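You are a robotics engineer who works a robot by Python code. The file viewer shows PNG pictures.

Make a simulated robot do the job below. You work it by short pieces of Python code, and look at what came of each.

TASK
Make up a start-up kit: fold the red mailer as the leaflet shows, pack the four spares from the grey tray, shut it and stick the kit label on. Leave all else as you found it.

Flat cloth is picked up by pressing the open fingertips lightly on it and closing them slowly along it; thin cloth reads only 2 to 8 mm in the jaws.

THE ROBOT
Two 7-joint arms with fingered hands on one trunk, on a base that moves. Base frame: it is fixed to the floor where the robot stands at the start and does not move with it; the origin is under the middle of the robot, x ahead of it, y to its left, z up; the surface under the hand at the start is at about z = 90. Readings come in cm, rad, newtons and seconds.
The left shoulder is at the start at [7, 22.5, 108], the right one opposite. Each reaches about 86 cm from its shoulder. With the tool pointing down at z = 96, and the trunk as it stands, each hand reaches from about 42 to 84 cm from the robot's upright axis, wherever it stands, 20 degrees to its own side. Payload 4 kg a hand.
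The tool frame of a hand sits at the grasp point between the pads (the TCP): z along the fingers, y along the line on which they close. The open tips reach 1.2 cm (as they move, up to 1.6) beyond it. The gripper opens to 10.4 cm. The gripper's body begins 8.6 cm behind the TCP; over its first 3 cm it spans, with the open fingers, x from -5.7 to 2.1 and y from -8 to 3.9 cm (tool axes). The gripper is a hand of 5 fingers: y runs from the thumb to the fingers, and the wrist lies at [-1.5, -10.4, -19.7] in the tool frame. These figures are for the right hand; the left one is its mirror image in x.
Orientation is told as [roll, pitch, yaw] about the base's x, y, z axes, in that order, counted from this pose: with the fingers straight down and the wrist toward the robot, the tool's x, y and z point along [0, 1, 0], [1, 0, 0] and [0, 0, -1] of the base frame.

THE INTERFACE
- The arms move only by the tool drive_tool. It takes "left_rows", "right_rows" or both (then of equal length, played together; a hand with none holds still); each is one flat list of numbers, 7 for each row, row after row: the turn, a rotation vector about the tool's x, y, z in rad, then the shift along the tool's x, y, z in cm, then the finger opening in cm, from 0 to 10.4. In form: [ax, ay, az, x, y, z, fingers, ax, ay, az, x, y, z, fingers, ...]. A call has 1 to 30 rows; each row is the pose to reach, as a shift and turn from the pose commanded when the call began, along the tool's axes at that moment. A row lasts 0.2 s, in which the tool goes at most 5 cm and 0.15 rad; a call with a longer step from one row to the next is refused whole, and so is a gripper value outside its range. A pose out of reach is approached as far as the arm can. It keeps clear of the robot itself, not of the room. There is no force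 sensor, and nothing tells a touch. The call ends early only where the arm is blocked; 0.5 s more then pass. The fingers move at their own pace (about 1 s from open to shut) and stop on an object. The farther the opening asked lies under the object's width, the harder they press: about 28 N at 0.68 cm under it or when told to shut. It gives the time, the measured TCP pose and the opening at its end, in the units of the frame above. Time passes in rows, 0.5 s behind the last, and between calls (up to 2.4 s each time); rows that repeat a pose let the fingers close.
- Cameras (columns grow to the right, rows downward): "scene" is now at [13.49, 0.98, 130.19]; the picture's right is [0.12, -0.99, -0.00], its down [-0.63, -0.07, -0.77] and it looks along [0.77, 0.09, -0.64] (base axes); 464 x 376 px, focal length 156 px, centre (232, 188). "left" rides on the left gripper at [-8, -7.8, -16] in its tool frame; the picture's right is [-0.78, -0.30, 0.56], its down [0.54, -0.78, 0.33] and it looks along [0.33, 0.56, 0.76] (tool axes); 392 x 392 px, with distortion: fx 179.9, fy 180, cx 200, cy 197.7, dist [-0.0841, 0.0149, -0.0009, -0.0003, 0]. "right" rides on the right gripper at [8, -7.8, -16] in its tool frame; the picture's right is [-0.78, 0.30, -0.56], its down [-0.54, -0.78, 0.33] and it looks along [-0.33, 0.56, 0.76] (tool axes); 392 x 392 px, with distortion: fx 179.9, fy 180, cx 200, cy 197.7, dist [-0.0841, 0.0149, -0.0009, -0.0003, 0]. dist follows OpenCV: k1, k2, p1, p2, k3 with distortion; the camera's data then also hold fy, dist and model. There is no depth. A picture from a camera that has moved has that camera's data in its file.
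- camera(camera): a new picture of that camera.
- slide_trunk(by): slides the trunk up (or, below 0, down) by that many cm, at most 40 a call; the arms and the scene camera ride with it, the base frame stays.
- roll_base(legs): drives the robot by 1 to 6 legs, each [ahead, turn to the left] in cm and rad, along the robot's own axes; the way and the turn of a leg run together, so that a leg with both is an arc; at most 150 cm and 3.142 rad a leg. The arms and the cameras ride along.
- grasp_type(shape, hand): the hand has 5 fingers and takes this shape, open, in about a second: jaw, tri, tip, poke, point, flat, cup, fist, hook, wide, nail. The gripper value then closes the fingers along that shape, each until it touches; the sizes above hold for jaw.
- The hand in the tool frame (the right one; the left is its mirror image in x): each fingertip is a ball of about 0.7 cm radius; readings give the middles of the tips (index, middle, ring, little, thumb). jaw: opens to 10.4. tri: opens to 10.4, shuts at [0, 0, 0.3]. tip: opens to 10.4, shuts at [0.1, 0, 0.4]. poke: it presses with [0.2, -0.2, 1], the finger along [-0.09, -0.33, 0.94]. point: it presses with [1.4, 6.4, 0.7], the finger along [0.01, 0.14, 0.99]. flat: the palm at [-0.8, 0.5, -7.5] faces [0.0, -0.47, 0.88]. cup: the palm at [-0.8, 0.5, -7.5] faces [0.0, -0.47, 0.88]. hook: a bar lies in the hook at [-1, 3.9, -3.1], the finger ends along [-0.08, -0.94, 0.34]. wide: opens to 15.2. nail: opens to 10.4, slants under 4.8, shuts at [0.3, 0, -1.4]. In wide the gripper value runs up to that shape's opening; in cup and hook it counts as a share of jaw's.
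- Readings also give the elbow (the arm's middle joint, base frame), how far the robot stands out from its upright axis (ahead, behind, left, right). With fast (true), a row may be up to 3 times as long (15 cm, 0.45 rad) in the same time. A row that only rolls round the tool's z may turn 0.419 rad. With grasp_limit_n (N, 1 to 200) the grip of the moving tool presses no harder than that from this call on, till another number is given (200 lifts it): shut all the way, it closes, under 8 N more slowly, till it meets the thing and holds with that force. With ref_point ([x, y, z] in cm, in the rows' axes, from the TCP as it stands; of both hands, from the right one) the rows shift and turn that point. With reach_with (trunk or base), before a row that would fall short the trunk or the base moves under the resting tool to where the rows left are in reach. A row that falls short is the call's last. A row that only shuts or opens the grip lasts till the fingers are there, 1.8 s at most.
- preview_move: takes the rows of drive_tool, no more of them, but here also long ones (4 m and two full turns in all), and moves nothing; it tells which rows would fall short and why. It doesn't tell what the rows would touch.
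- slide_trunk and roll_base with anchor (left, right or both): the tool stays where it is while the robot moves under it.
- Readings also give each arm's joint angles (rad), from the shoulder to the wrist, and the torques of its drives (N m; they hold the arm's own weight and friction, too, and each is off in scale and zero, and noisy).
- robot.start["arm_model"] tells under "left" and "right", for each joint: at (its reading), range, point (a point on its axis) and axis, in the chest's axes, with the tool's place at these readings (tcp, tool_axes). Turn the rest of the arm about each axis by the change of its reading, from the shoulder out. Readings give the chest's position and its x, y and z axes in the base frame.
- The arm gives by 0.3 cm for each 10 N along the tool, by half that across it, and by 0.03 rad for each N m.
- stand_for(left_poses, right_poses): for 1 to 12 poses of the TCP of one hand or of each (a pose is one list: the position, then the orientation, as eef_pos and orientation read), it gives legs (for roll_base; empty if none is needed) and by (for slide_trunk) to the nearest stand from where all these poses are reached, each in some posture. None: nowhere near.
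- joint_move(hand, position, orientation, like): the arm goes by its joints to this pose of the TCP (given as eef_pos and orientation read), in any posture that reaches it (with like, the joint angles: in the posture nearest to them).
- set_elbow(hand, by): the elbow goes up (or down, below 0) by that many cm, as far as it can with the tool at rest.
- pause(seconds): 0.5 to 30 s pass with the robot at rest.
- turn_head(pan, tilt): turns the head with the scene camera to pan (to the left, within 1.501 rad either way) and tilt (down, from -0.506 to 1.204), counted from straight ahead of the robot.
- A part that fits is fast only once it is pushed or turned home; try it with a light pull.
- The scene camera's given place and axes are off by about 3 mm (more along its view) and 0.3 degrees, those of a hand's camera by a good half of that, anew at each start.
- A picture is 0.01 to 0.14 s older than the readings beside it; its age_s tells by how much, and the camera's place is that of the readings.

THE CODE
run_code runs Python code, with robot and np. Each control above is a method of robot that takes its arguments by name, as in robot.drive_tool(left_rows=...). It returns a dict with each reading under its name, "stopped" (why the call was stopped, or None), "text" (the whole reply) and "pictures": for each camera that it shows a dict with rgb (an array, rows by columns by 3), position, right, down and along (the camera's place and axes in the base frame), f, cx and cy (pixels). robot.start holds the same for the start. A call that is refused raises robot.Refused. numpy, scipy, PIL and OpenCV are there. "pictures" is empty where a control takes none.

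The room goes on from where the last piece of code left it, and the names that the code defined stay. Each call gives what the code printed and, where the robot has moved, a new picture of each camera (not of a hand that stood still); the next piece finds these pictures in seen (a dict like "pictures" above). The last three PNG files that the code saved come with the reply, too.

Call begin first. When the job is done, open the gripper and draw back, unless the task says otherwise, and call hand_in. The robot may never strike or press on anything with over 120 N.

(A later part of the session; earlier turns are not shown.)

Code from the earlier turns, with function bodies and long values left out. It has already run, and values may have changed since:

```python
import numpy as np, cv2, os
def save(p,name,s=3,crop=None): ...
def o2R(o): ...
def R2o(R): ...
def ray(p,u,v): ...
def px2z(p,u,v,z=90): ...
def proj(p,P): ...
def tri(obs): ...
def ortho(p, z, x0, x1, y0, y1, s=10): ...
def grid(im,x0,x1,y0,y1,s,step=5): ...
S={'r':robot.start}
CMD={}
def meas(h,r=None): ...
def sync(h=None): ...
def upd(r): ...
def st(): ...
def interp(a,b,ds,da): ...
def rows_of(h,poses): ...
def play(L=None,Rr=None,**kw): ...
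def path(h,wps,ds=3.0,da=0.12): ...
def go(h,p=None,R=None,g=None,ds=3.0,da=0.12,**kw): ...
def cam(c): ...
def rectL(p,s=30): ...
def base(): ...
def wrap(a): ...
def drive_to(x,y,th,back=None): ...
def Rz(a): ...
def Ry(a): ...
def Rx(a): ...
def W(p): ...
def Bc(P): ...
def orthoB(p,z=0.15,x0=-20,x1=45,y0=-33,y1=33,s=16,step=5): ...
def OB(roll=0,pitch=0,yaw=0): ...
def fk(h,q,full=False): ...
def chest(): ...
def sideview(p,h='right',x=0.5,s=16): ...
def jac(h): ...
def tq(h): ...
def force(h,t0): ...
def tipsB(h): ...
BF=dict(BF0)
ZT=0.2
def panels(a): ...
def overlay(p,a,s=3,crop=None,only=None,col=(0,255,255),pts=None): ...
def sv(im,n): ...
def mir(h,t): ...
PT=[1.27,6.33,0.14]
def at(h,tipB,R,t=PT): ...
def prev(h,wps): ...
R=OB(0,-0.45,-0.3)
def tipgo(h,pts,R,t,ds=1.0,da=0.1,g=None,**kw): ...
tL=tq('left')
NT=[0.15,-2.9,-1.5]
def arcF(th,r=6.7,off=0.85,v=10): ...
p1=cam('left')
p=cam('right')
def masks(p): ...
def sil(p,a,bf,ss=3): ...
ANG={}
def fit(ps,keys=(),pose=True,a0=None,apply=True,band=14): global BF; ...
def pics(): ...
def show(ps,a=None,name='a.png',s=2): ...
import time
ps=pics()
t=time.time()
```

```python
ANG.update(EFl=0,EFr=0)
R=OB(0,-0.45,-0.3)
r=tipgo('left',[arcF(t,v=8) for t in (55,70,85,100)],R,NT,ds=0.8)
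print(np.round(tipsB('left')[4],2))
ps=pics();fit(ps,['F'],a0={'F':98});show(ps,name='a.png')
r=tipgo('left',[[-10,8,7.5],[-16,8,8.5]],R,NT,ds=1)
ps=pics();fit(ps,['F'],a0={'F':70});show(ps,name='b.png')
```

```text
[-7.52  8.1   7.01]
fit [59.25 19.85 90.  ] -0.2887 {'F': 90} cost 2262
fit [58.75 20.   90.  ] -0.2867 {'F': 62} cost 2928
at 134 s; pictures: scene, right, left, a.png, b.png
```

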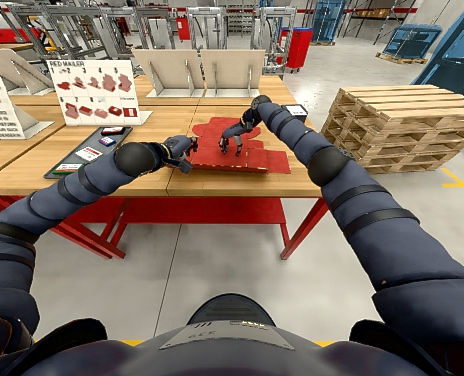

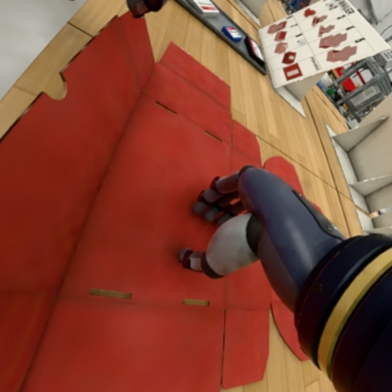

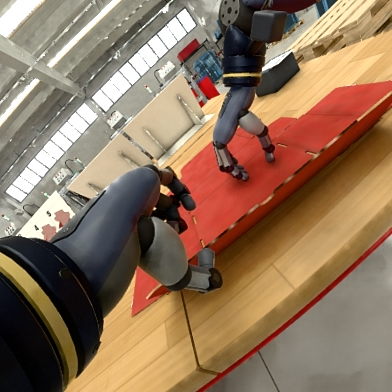

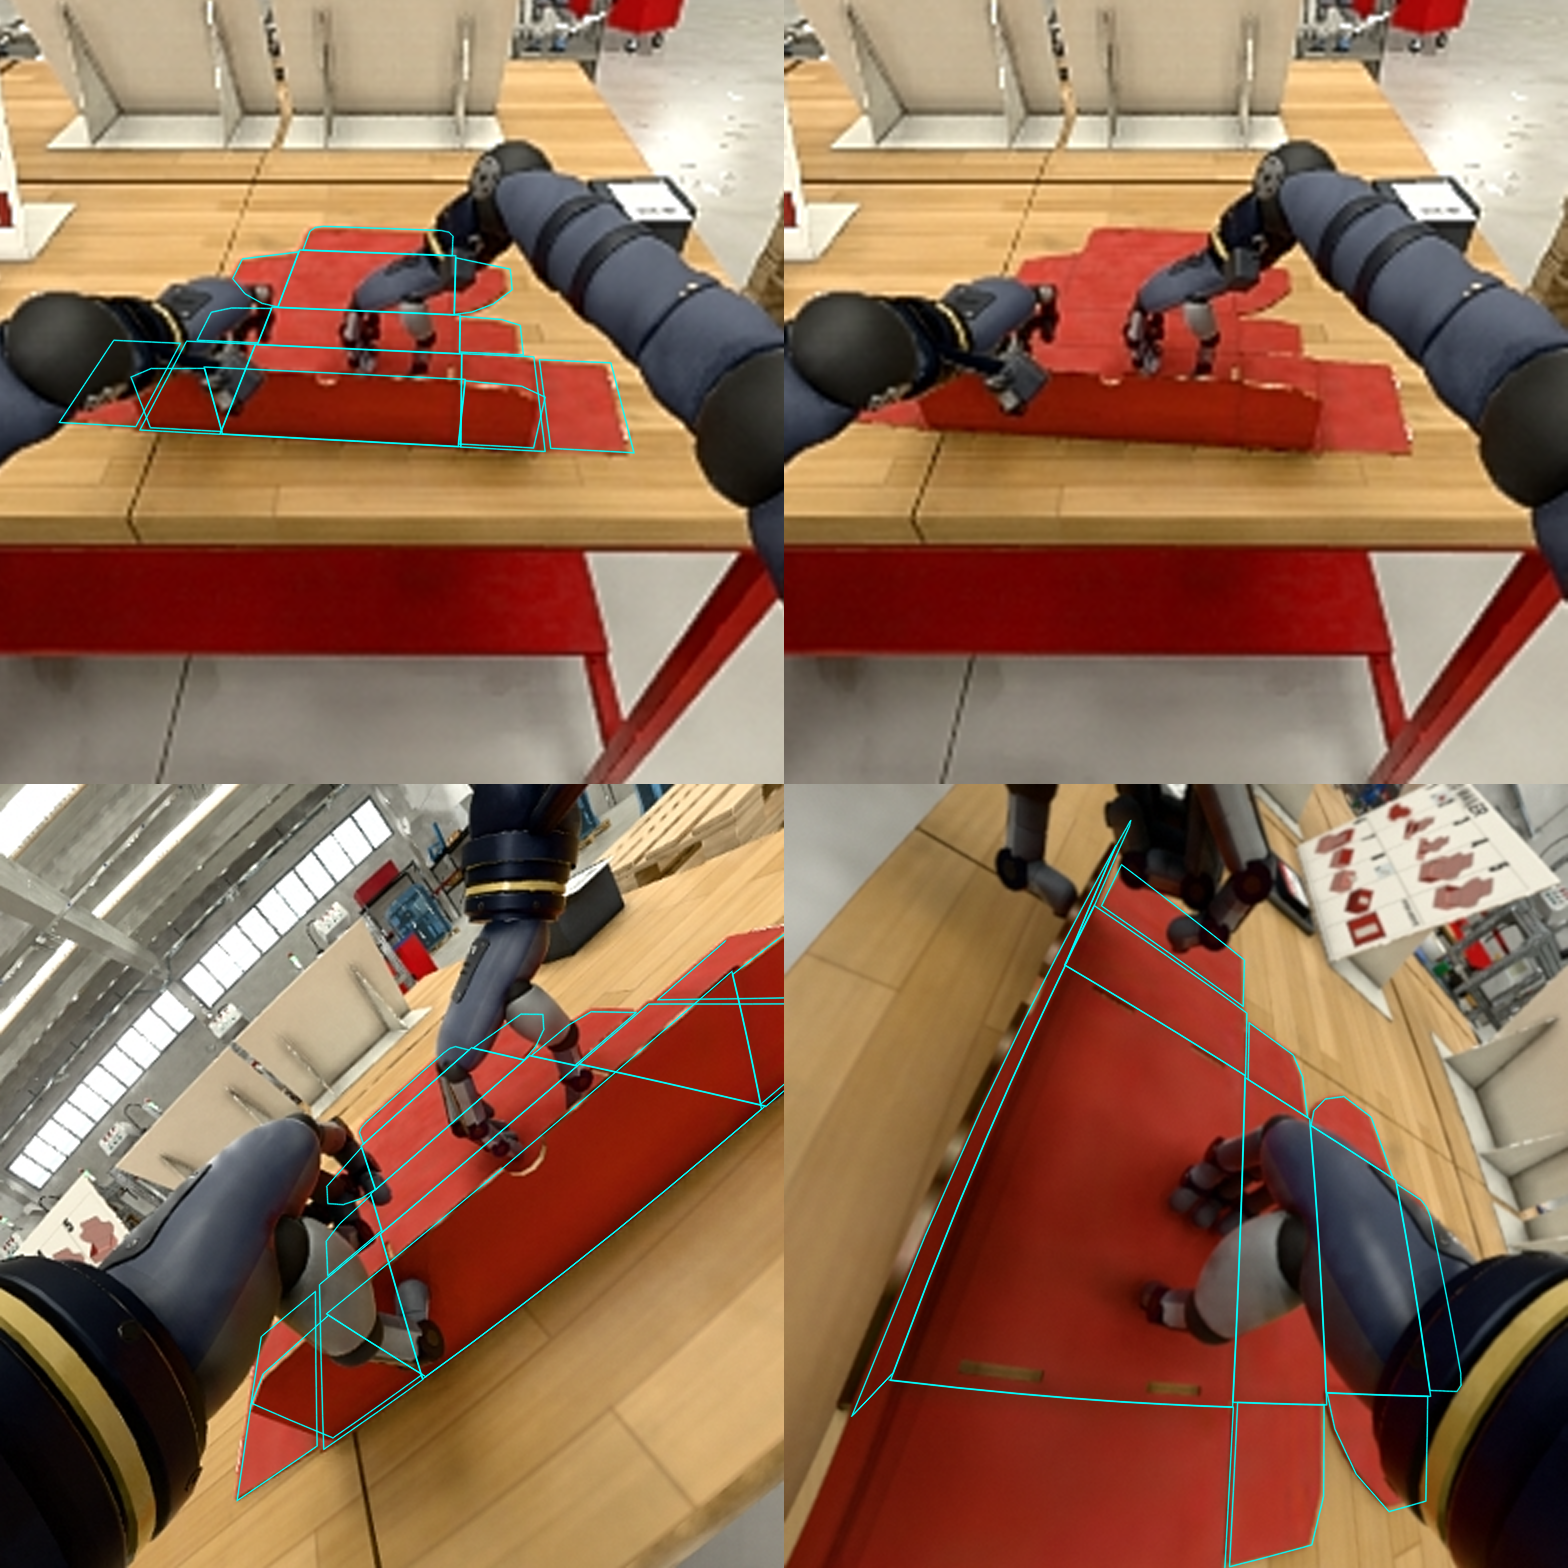

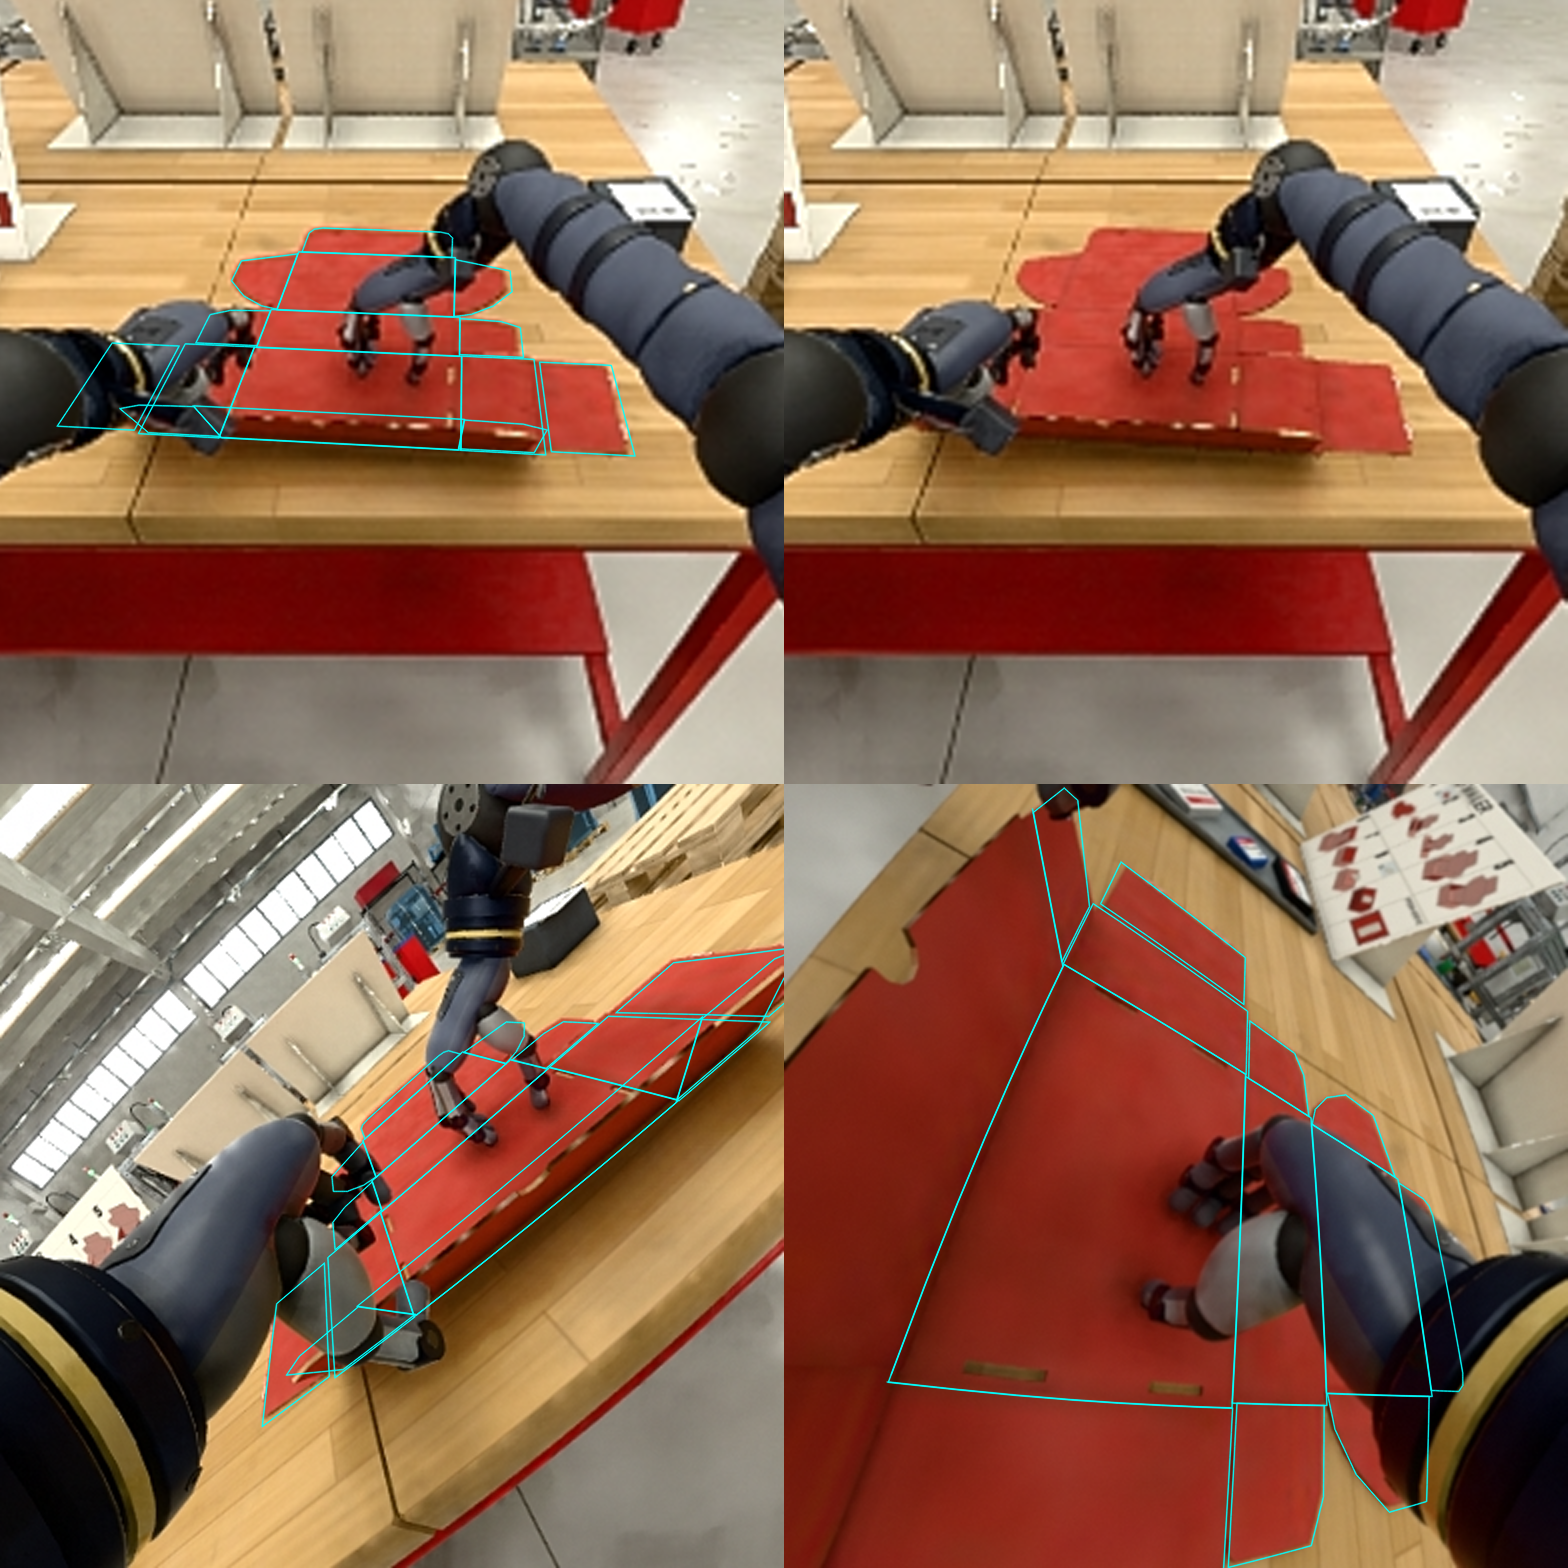

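```python
r=go('left',W([-16,8,14]),ds=2)
r=upd(robot.grasp_type(shape='point',hand='left'))
r=go('right',CMD['right'][0]+[0,0,3],ds=1.5)
r=go('right',W([3,-4,3]),OB(0,0,1.3),g=9.5)
r=go('right',W([3,-4,1.9]),ds=1.5);tR=tq('right')
r=go('right',W([3,-4,0.3]),ds=0.5);print(force('right',tR),np.round(tipsB('right'),1))
R=OB(0,-0.4,-0.3)
r=tipgo('left',[[-16,2,10],[-15,2,5]],R,PT,ds=2)
st()
r=tipgo('left',[arcF(t,r=6.3,v=2) for t in (55,70,85,100,115,130)],R,PT,ds=0.8)
print(np.round(tipsB('left')[0],2))
ps=pics();fit(ps,['F'],a0={'F':128});show(ps,name='a.png')
r=tipgo('left',[[-8,2,8],[-13,2,8.5]],R,PT,ds=1)
ps=pics();fit(ps,['F'],a0={'F':90});show(ps,name='b.png')
```

```text
right err [0.07 0.16 0.98] 0.021
[-1.74261378 -1.69558328 17.08761621] [[ 3.8  1.6  1. ]
 [ 5.6  1.2  1.1]
 [ 7.2  0.7  1.4]
 [ 8.6  0.2  3.1]
 [ 1.6 -9.2  0.8]]
left [41.0, 30.54, 92.56] [0.001, -0.404, -0.589] w 0.0 point q [0.923, 0.958, -1.07, 2.426, 0.424, -1.199, 1.035] el [24.98, 71.5, 99.81]
right [60.58, 15.44, 91.33] [-0.003, -0.026, 1.013] w 9.61 jaw q [1.456, 0.052, -1.197, 0.567, 1.672, -1.182, -0.822] el [25.82, -1.22, 108.42]
t 142.3 base [-8.03, 28.99, -0.209] chest [-8.56, 29.14, 111.44]
[-4.42  1.82  6.12]
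fit [59.2  19.95 90.  ] -0.2947 {'F': 124} cost 2171
fit [59.2  20.05 90.  ] -0.2907 {'F': 83} cost 1790
at 149 s; pictures: scene, right, left, a.png, b.png
```

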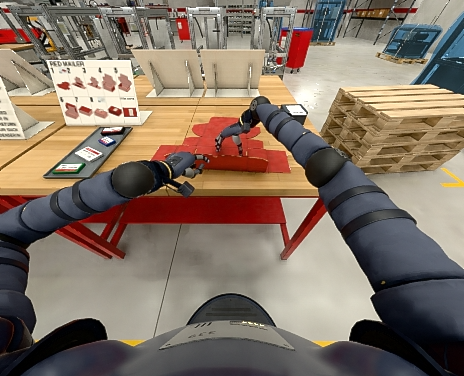

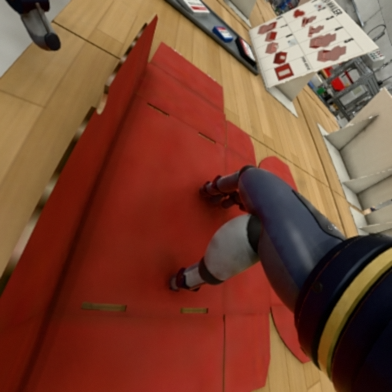

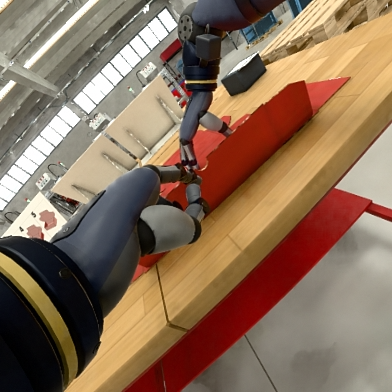

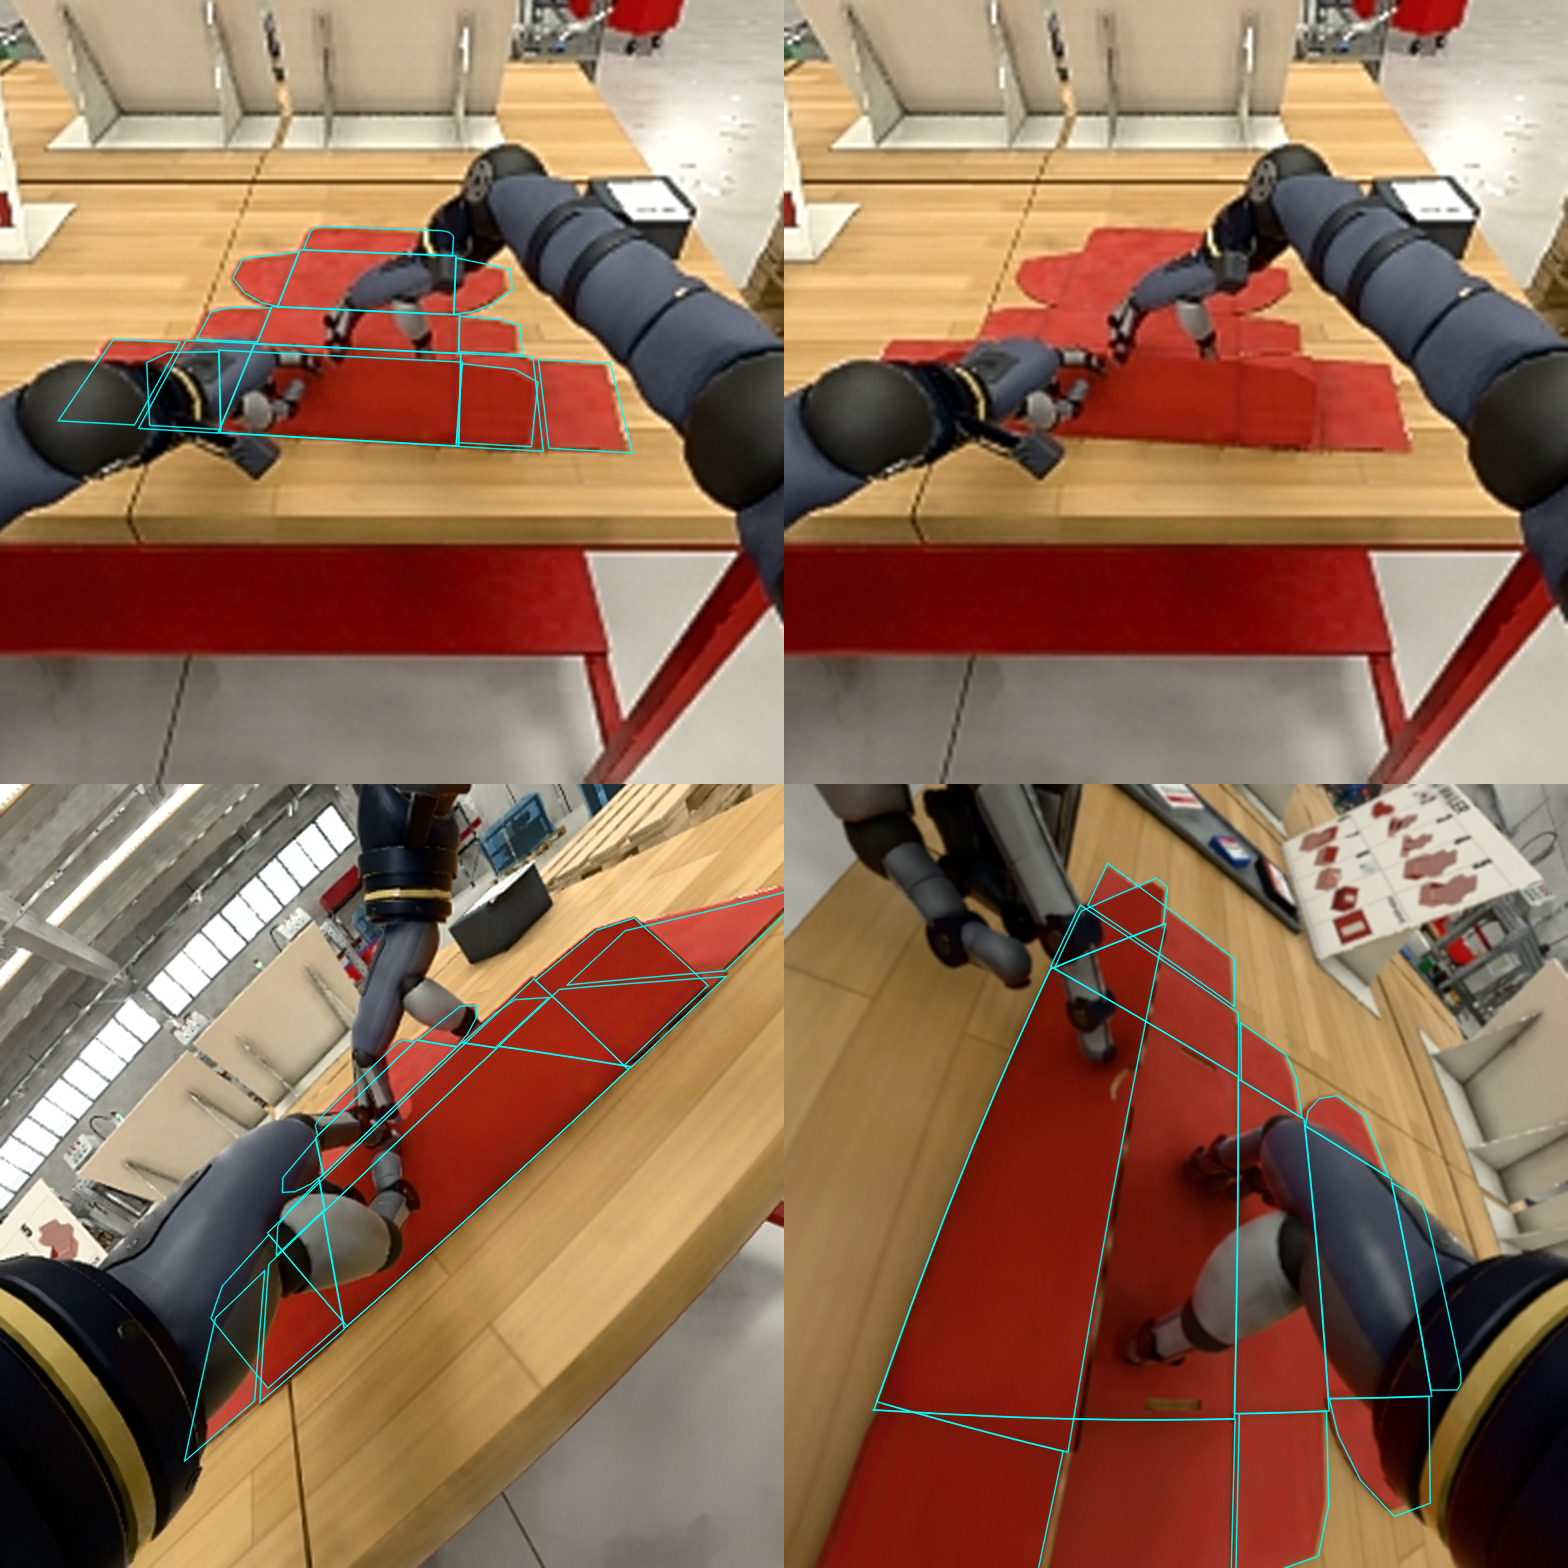

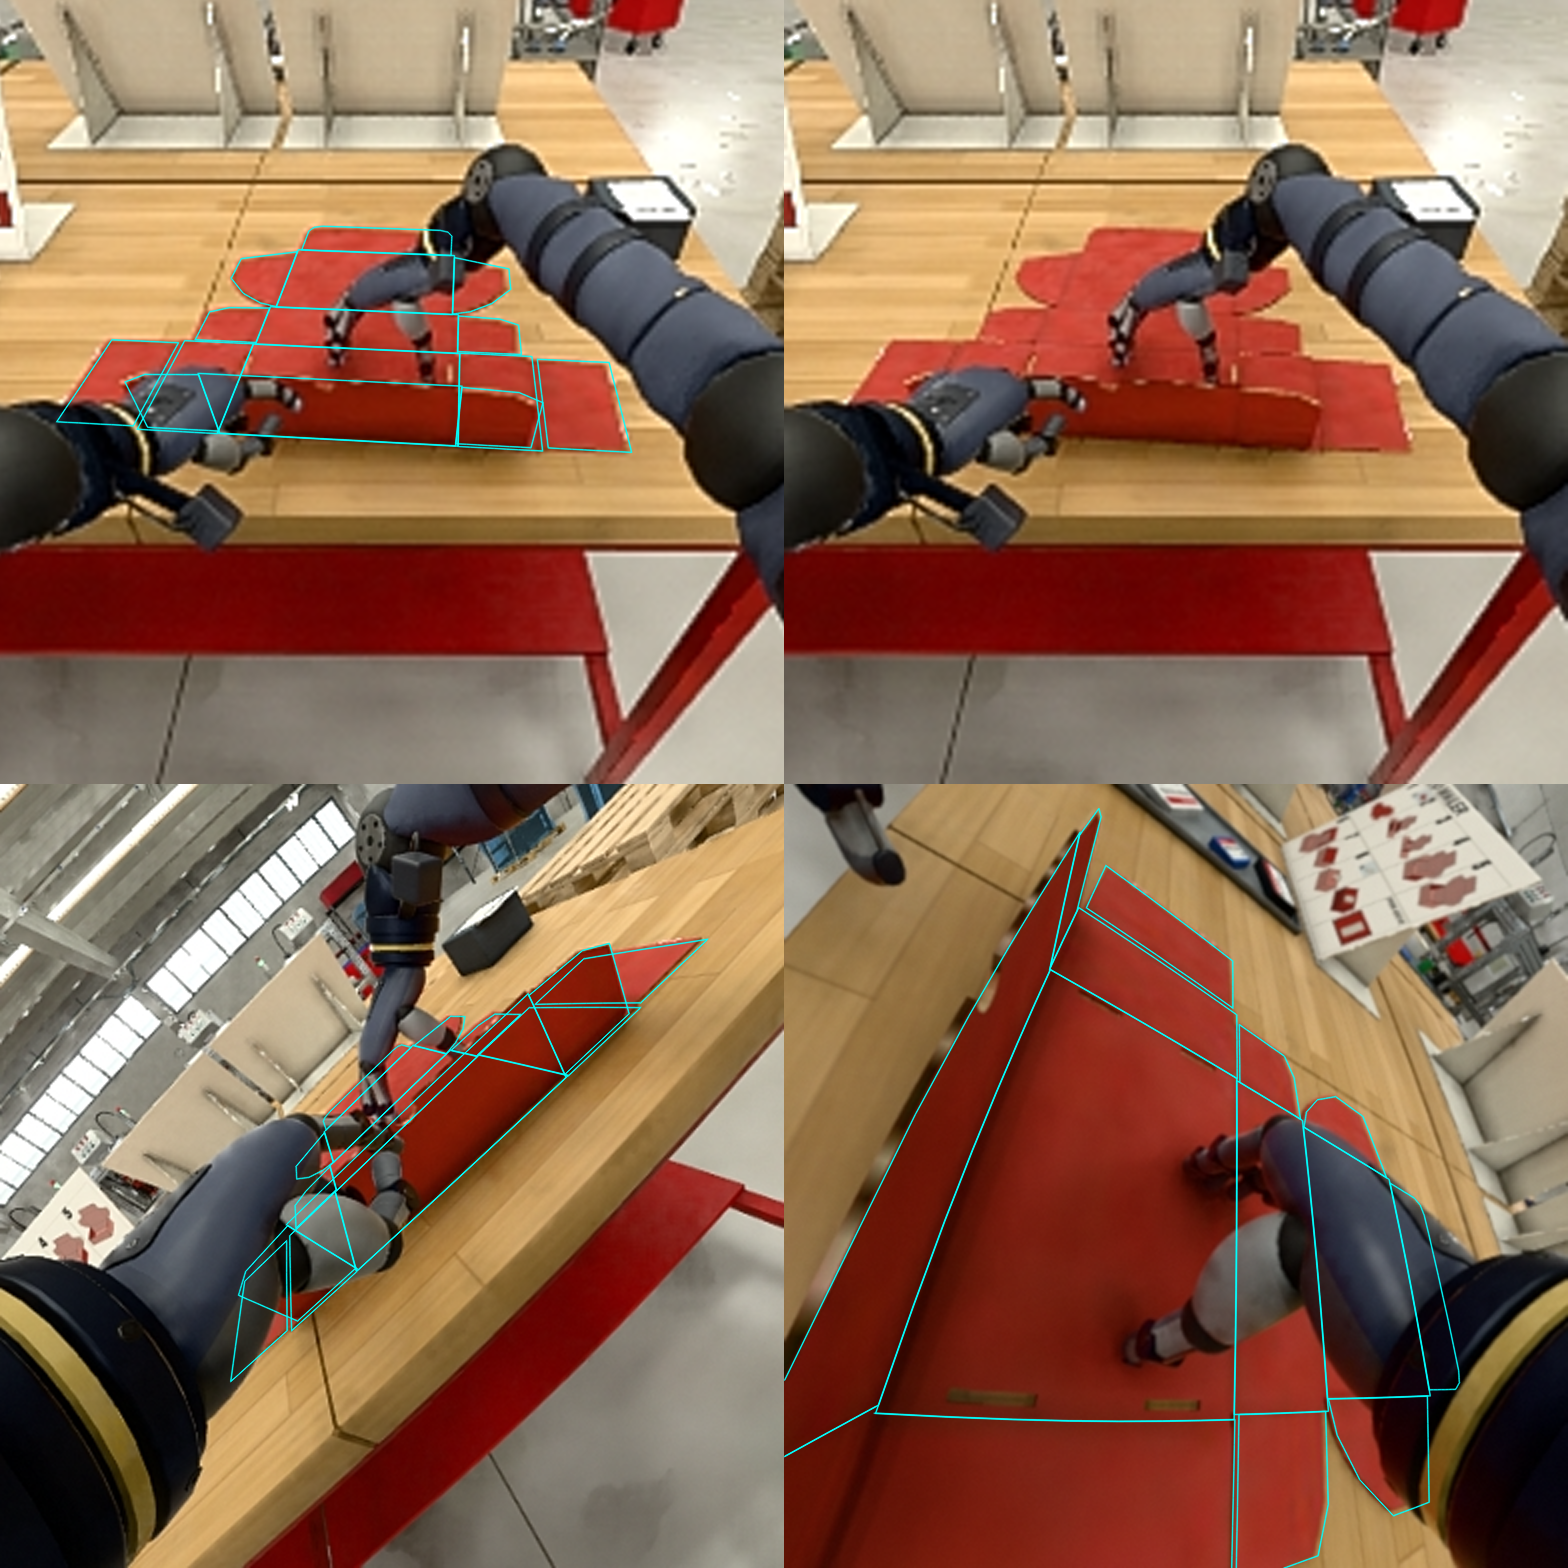

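```python
R=OB(0,-0.4,-0.3)
r=tipgo('left',[arcF(t,r=6.3,v=2) for t in (75,85,100,115,130,140)],R,PT,ds=0.8)
print(np.round(tipsB('left')[0],2))
ps=pics();fit(ps,['F'],a0={'F':134})
r=tipgo('left',[[-8,2,8],[-13,2,9.5]],R,PT,ds=1)
ps=pics();fit(ps,['F'],a0={'F':90});show(ps,name='b.png')
```

```text
[-3.97  1.91  5.38]
fit [59.2 20.  90. ] -0.2907 {'F': 135} cost 1547
fit [59.45 19.7  90.  ] -0.2847 {'F': 92} cost 2080
at 157 s; pictures: scene, left, b.png
```

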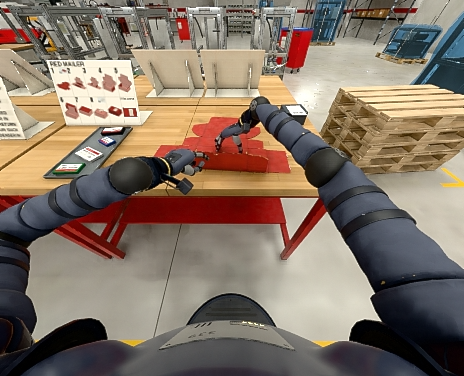

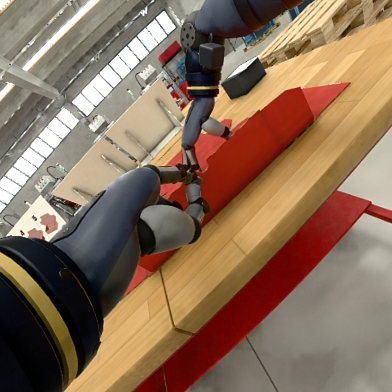

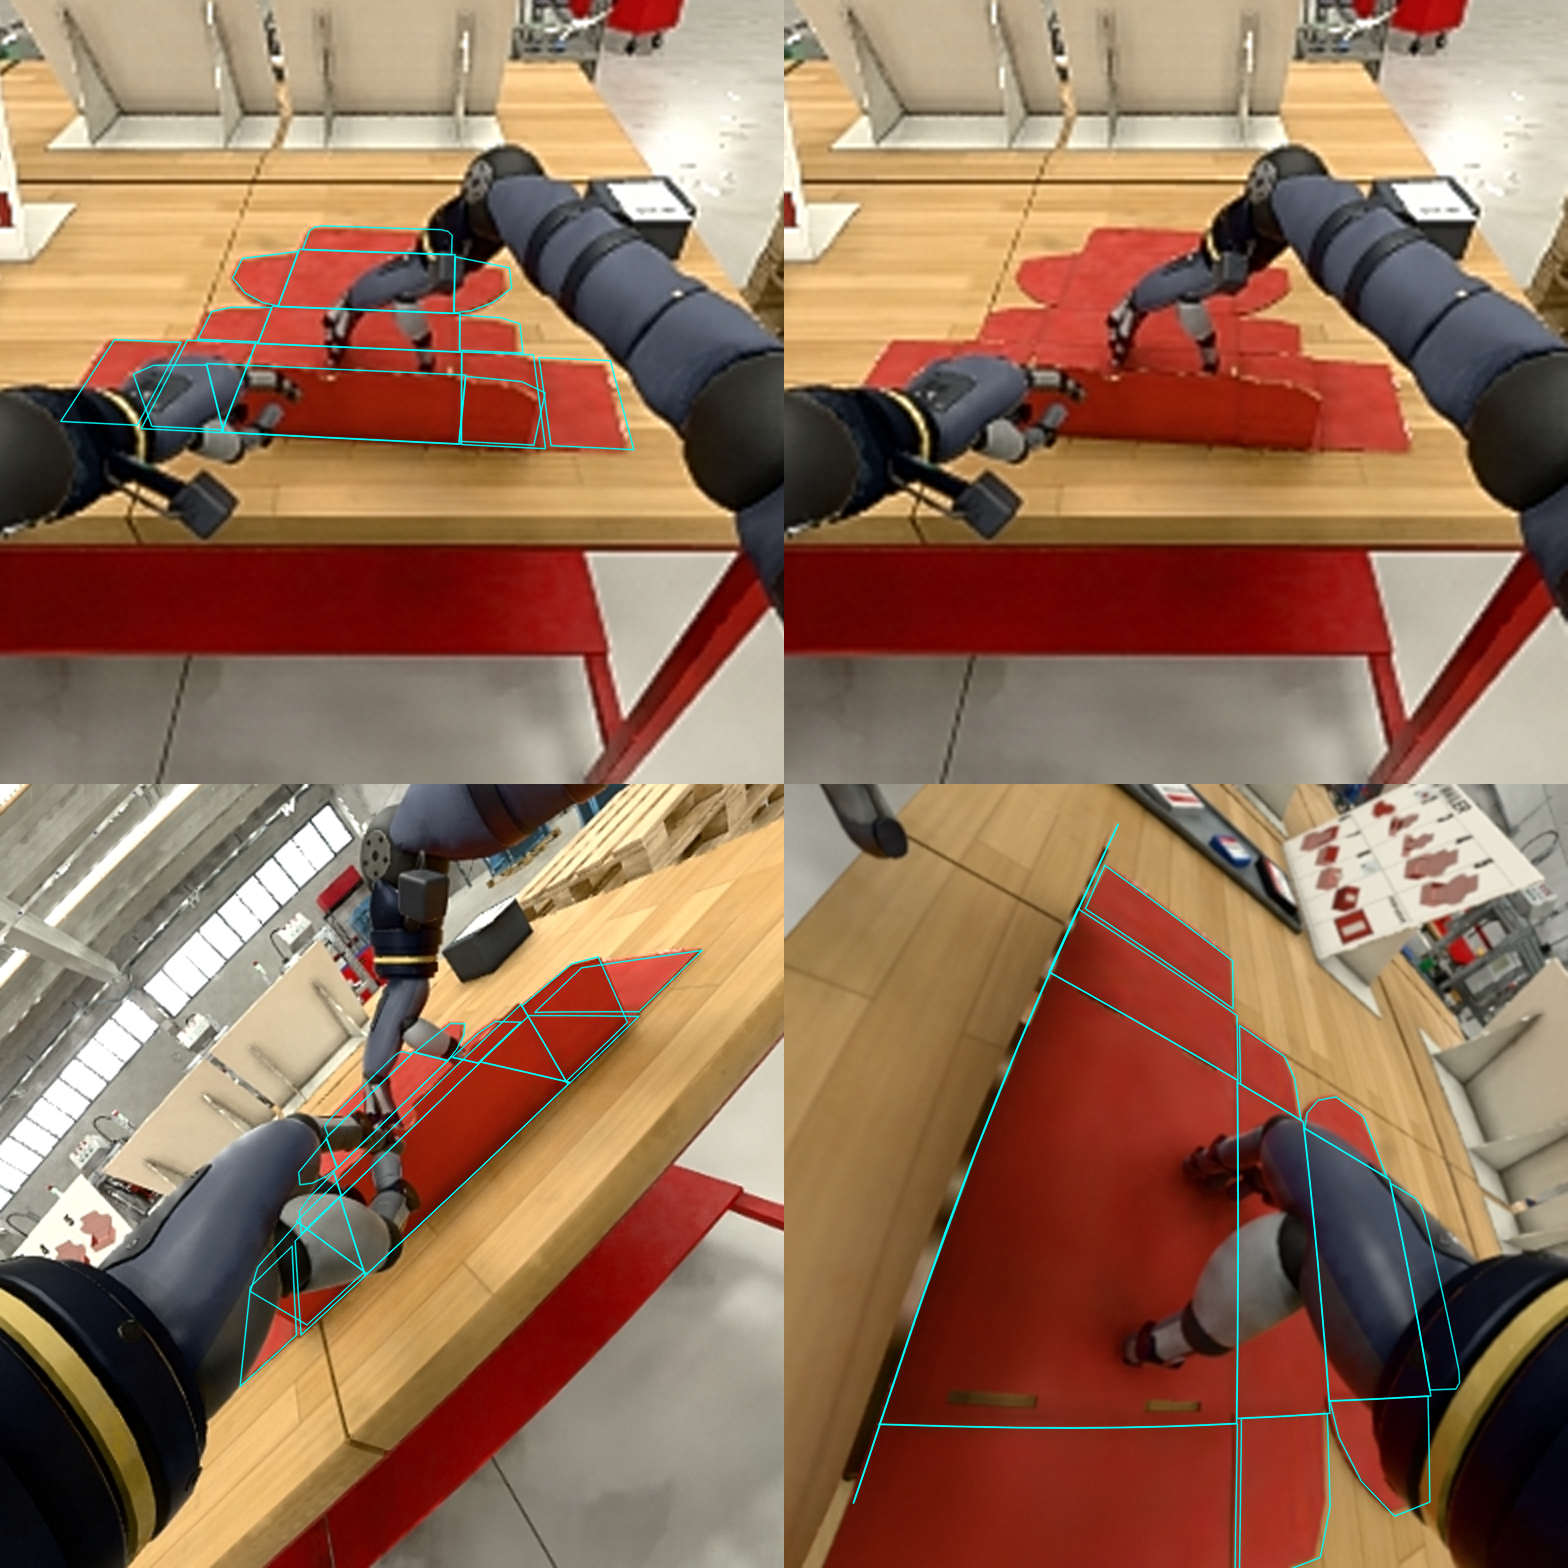

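```python
def both(L,Rr,ds=3.0,da=0.12,**kw): return play(path('left',L,ds,da),path('right',Rr,ds,da),**kw)
r=both([(W([-14,6,16]),),(W([-12,22,20]),OB(0,-0.2,-0.6))],[(W([3,-4,12]),),(W([-12,-24,20]),OB(0,-0.2,0.6))])
r=upd(robot.roll_base(legs=[[0,0.2],[17,0],[0,-0.25]]));sync()
r=upd(robot.turn_head(pan=0.0,tilt=0.8));st()
ps=pics();fit(ps,['F']);show(ps,name='b.png')
print(Bc([*base()[:2],0]))
```

```text
left [72.23, 39.87, 109.89] [0.003, -0.198, -0.947] w 0.0 point q [1.388, 1.026, -0.82, 1.658, 1.588, -1.328, -0.082] el [46.72, 70.2, 110.19]
right [56.67, -3.44, 109.71] [0.001, -0.195, 0.256] w 9.55 jaw q [1.696, 1.012, -1.234, 1.943, 1.442, -1.192, 0.461] el [20.77, -25.67, 115.2]
t 165.9 base [8.93, 29.02, -0.275] chest [8.94, 28.94, 111.85]
fit [59.25 19.85 90.  ] -0.2907 {'F': 116} cost 3107
[-50.83707985  -5.63760696 -90.        ]
at 166 s; pictures: scene, right, left, b.png
```

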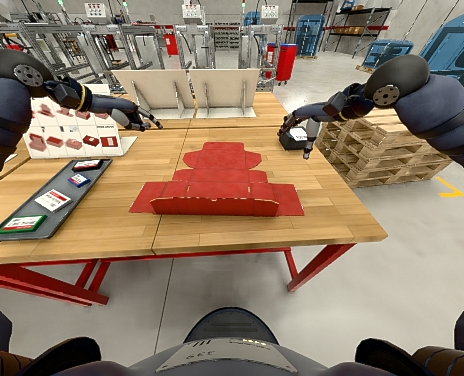

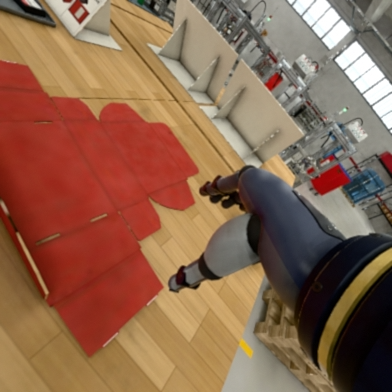

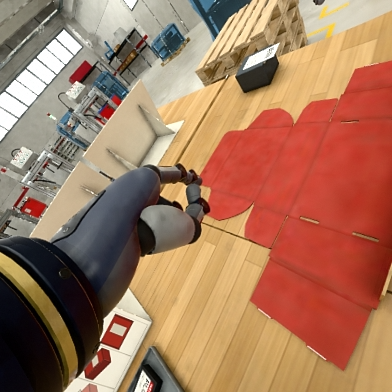

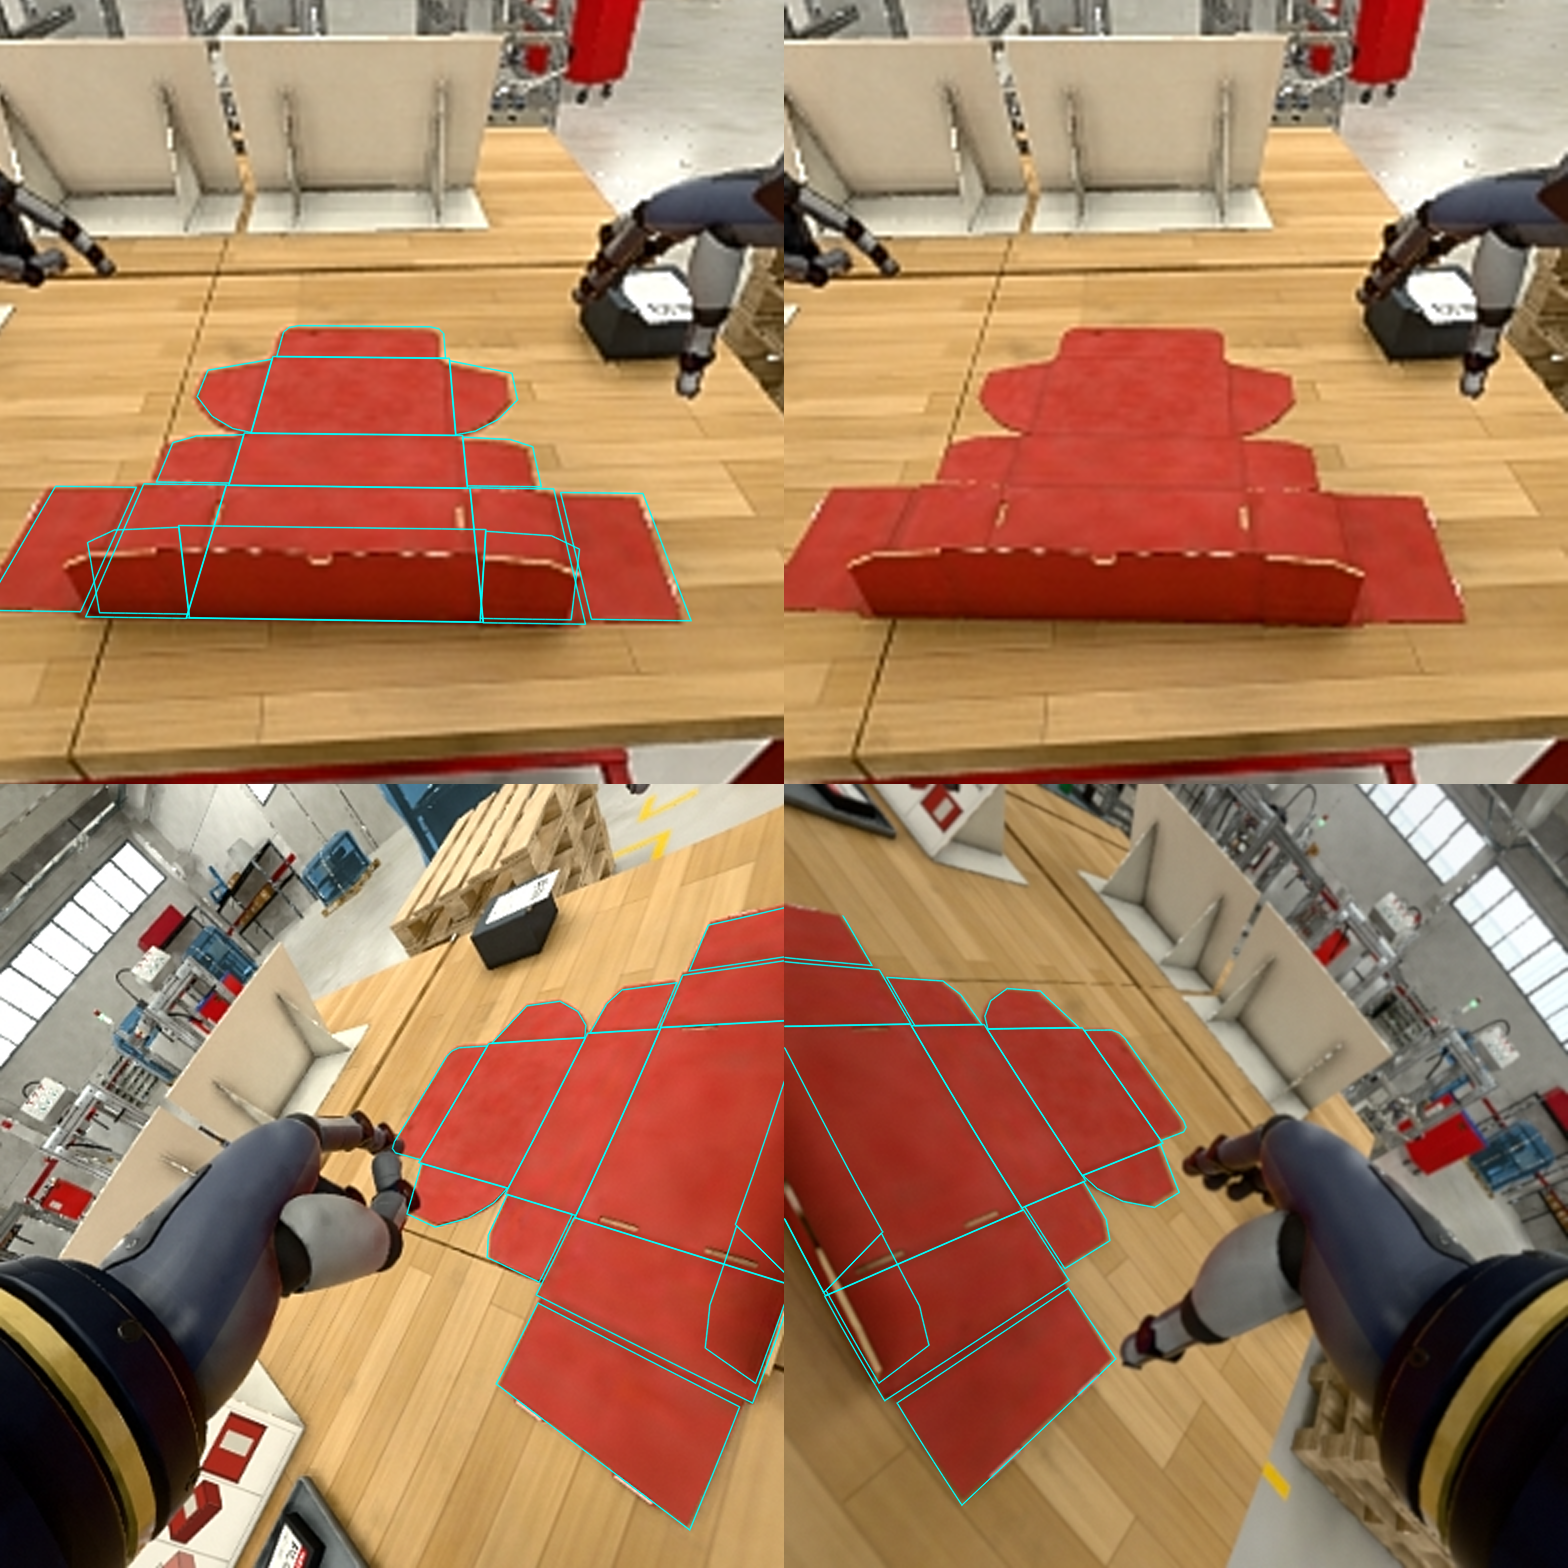

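```python
ANG['F']=90
MCP=np.array([[0.9,3.3,-8.0],[-1.0,3.4,-7.9],[-2.8,2.7,-8.0],[-4.5,1.5,-8.3]])
LEN=[(4.7,2.6,1.8),(4.9,2.9,1.8),(4.7,2.7,1.8),(3.9,2.1,1.7)]
def finger(i,tip,c=0.7):
    m=MCP[i];L=LEN[i];d=np.array(tip)-m;D=np.hypot(d[1],d[2])
    def ch(b):
        an=np.array([0,b,b*(1+c)]);return np.cumsum(np.array(L)[:,None]*np.stack([np.cos(an),np.sin(an)],1),0)
    bs=np.linspace(0,1.9,60);b=bs[np.argmin([abs(np.linalg.norm(ch(b)[-1])-D) for b in bs])]
    P=ch(b);a=np.arctan2(d[2],d[1])-np.arctan2(P[-1,1],P[-1,0]);sc=D/np.linalg.norm(P[-1])
    P=sc*P@np.array([[np.cos(a),np.sin(a)],[-np.sin(a),np.cos(a)]])
    return [m]+[np.array([m[0]+d[0]*f,m[1]+p[0],m[2]+p[1]]) for p,f in zip(P,(0.5,0.8,1))]
THUMB={'point':[(0.6,-2.5,-9.5),(1.4,0.2,-5.6),(1.8,2.8,-3.2)],'flat':[(0.8,-2.5,-9.8),(2.2,1.7,-7.3),(3.4,4.2,-5.6)],'poke':[(0.4,-2.3,-9.3),(0.6,-3.3,-5.3),(0.8,-1.3,-2.8)],
 'nail':[(0.3,-2.4,-9.3),(0.2,-4.3,-5.6),(0.15,-5.0,-2.3)],'hook':[(0.8,-2.5,-9.8),(2.6,1.3,-7),(4,3.6,-5.2)]}
def handpts(shape,tips):
    tips=np.array(tips);out=[]
    def cap(n,a,b,r0,r1=None):
        a=np.array(a,float);b=np.array(b,float);k=max(2,int(np.linalg.norm(b-a)/0.6)+1);r1=r0 if r1 is None else r1
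        for t in np.linspace(0,1,k): out.append((n,a+(b-a)*t,r0+(r1-r0)*t))
    for i,n in enumerate(['idx','mid','ring','lit']):
        J=finger(i,tips[i]);cap(n+'P',J[0],J[1],1.0,0.9);cap(n+'M',J[1],J[2],0.9,0.8);cap(n+'D',J[2],J[3],0.8,0.7)
        cap('palm',[MCP[i][0]*0.6-0.6,-5,-12.0],MCP[i],1.6,1.2)
    t=tips[4]
    T=THUMB.get(shape) or [(0.3,-2.4,-9.3),(0.1,-2.9+(t[1]+0.6)*0.25,-5.3),(0,-1.6+(t[1]+0.6)*0.68,-1.9+(t[2]-0.2)*0.6)]
    cap('thP',T[0],T[1],1.7,1.3);cap('thM',T[1],T[2],1.0,0.85);cap('thD',T[2],t,0.85,0.7)
    cap('wrist',(-1.5,-7.1,-14.8),(-1.5,-10.4,-19.7),3.9,4.5);cap('cam',(8.5,-8.6,-17.2),(8.5,-8.6,-17.2),2.4);cap('cam',(7,-8.6,-17.2),(1,-8,-16),0.9)
    return [o[0] for o in out],np.array([o[1] for o in out]),np.array([o[2] for o in out])
def curhand(h):
    return handpts(S['r'][h+'_shape'],np.array(S['r'][h+'_fingertips'])*([-1,1,1] if h=='left' else [1,1,1]))
def pdist(X,P):
    n=np.cross(P[1]-P[0],P[2]-P[0]);n/=np.linalg.norm(n);dn=(X-P[0])@n;ins=np.ones(len(X),bool);de=np.full(len(X),1e9)
    for i in range(len(P)):
        a,b=P[i],P[(i+1)%len(P)];e=b-a;ins&=(np.cross(e,X-a)@n>=0)
        t=np.clip((X-a)@e/(e@e),0,1);de=np.minimum(de,np.linalg.norm(X-a-t[:,None]*e,axis=1))
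    return np.where(ins,np.abs(dn),de)
def handB(h,P,R,HM): return Bc(P+(HM[1]*([-1,1,1] if h=='left' else [1,1,1]))@R.T)
def clear(h,P,R,HM,a=None,thr=0.6,skip=()):
    X=handB(h,P,R,HM);res={}
    D={n:pdist(X,Q)-HM[2]-0.08 for n,Q in panels(ANG if a is None else a).items()};D['table']=X[:,2]-0.1-HM[2]
    for n,d in D.items():
        if n in skip: continue
        for part in set(np.array(HM[0])[d<thr]):
            res[(n,str(part))]=round(float(d[np.array(HM[0])==part].min()),1)
    return ' '.join('%s/%s:%g'%(k[0],k[1],v) for k,v in sorted(res.items(),key=lambda kv:kv[1])[:7])
def wristd(h,P,R):
    c,Rc=chest();sh=c+Rc@np.array([7,22.5 if h=='left' else -22.5,0]);return round(float(np.linalg.norm(P+R@mir(h,[-1.5,-10.4,-19.7])-sh)),1)
def press(h,pB,R,g,z=0.4):
    go(h,W([pB[0],pB[1],11]),R,g)
    go(h,W([pB[0],pB[1],2.0]),ds=2);t0=tq(h)
    go(h,W([pB[0],pB[1],z]),ds=0.6);print('press',np.round(force(h,t0),1),np.round(tipsB(h),1).tolist())
r=upd(robot.grasp_type(shape='jaw',hand='left'));r=upd(robot.grasp_type(shape='nail',hand='right'))
press('left',[0,3],OB(0,0,-1.3),9.5)
R=OB(0,-0.12,1.3);r=tipgo('right',[[12.5,-21.5,6]],R,NT,ds=3,g=4.5)
r=tipgo('right',[[12.5,-21.5,1.8]],R,NT,ds=1.5);tR=tq('right')
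for z in [1.4,1.2,1.0,0.8,0.6]:
    r=tipgo('right',[[12.5,-21.5,z]],R,NT);F=force('right',tR);print(z,np.round(F,1),np.round(tipsB('right')[[0,4]],2).tolist())
    if F[2]>4: break
p=cam('right');sv(overlay(p,ANG,6,(110,150,270,310)),'a.png');st()
```

```text
left err [ 0.04 -0.22  0.92] 0.02
press [ 1.7 -1.2 13.1] [[1.0, -2.6, 1.0], [2.5, -2.2, 1.1], [4.2, -1.7, 1.4], [5.5, -0.9, 3.1], [-1.5, 8.2, 0.9]]
1.4 [ 2.4  0.7 -0.5] [[14.17, -16.09, 2.05], [12.59, -21.72, 1.37]]
1.2 [ 1.8  0.3 -0.2] [[14.16, -16.06, 1.81], [12.59, -21.69, 1.13]]
1.0 [ 0.5 -0.1  0.3] [[14.28, -16.04, 1.74], [12.71, -21.68, 1.06]]
0.8 [0.1 0.1 0.7] [[14.17, -16.01, 1.42], [12.59, -21.65, 0.74]]
0.6 [ 1.2 -0.3  2.8] [[14.15, -16.05, 1.39], [12.57, -21.68, 0.71]]
left [60.22, 22.53, 91.44] [0.006, -0.023, -1.588] w 9.34 jaw q [1.152, 0.698, -1.063, 1.799, 1.515, -1.222, -0.34] el [50.65, 61.31, 102.4]
right [66.84, -1.91, 89.65] [-0.004, -0.123, 1.006] w 4.5 nail q [1.286, 0.62, -1.194, 1.19, 1.836, -1.133, -0.866] el [30.88, -19.15, 105.54]
t 179.6 base [8.93, 29.02, -0.275] chest [8.81, 29.05, 112.43]
at 180 s; pictures: scene, right, left, a.png
```

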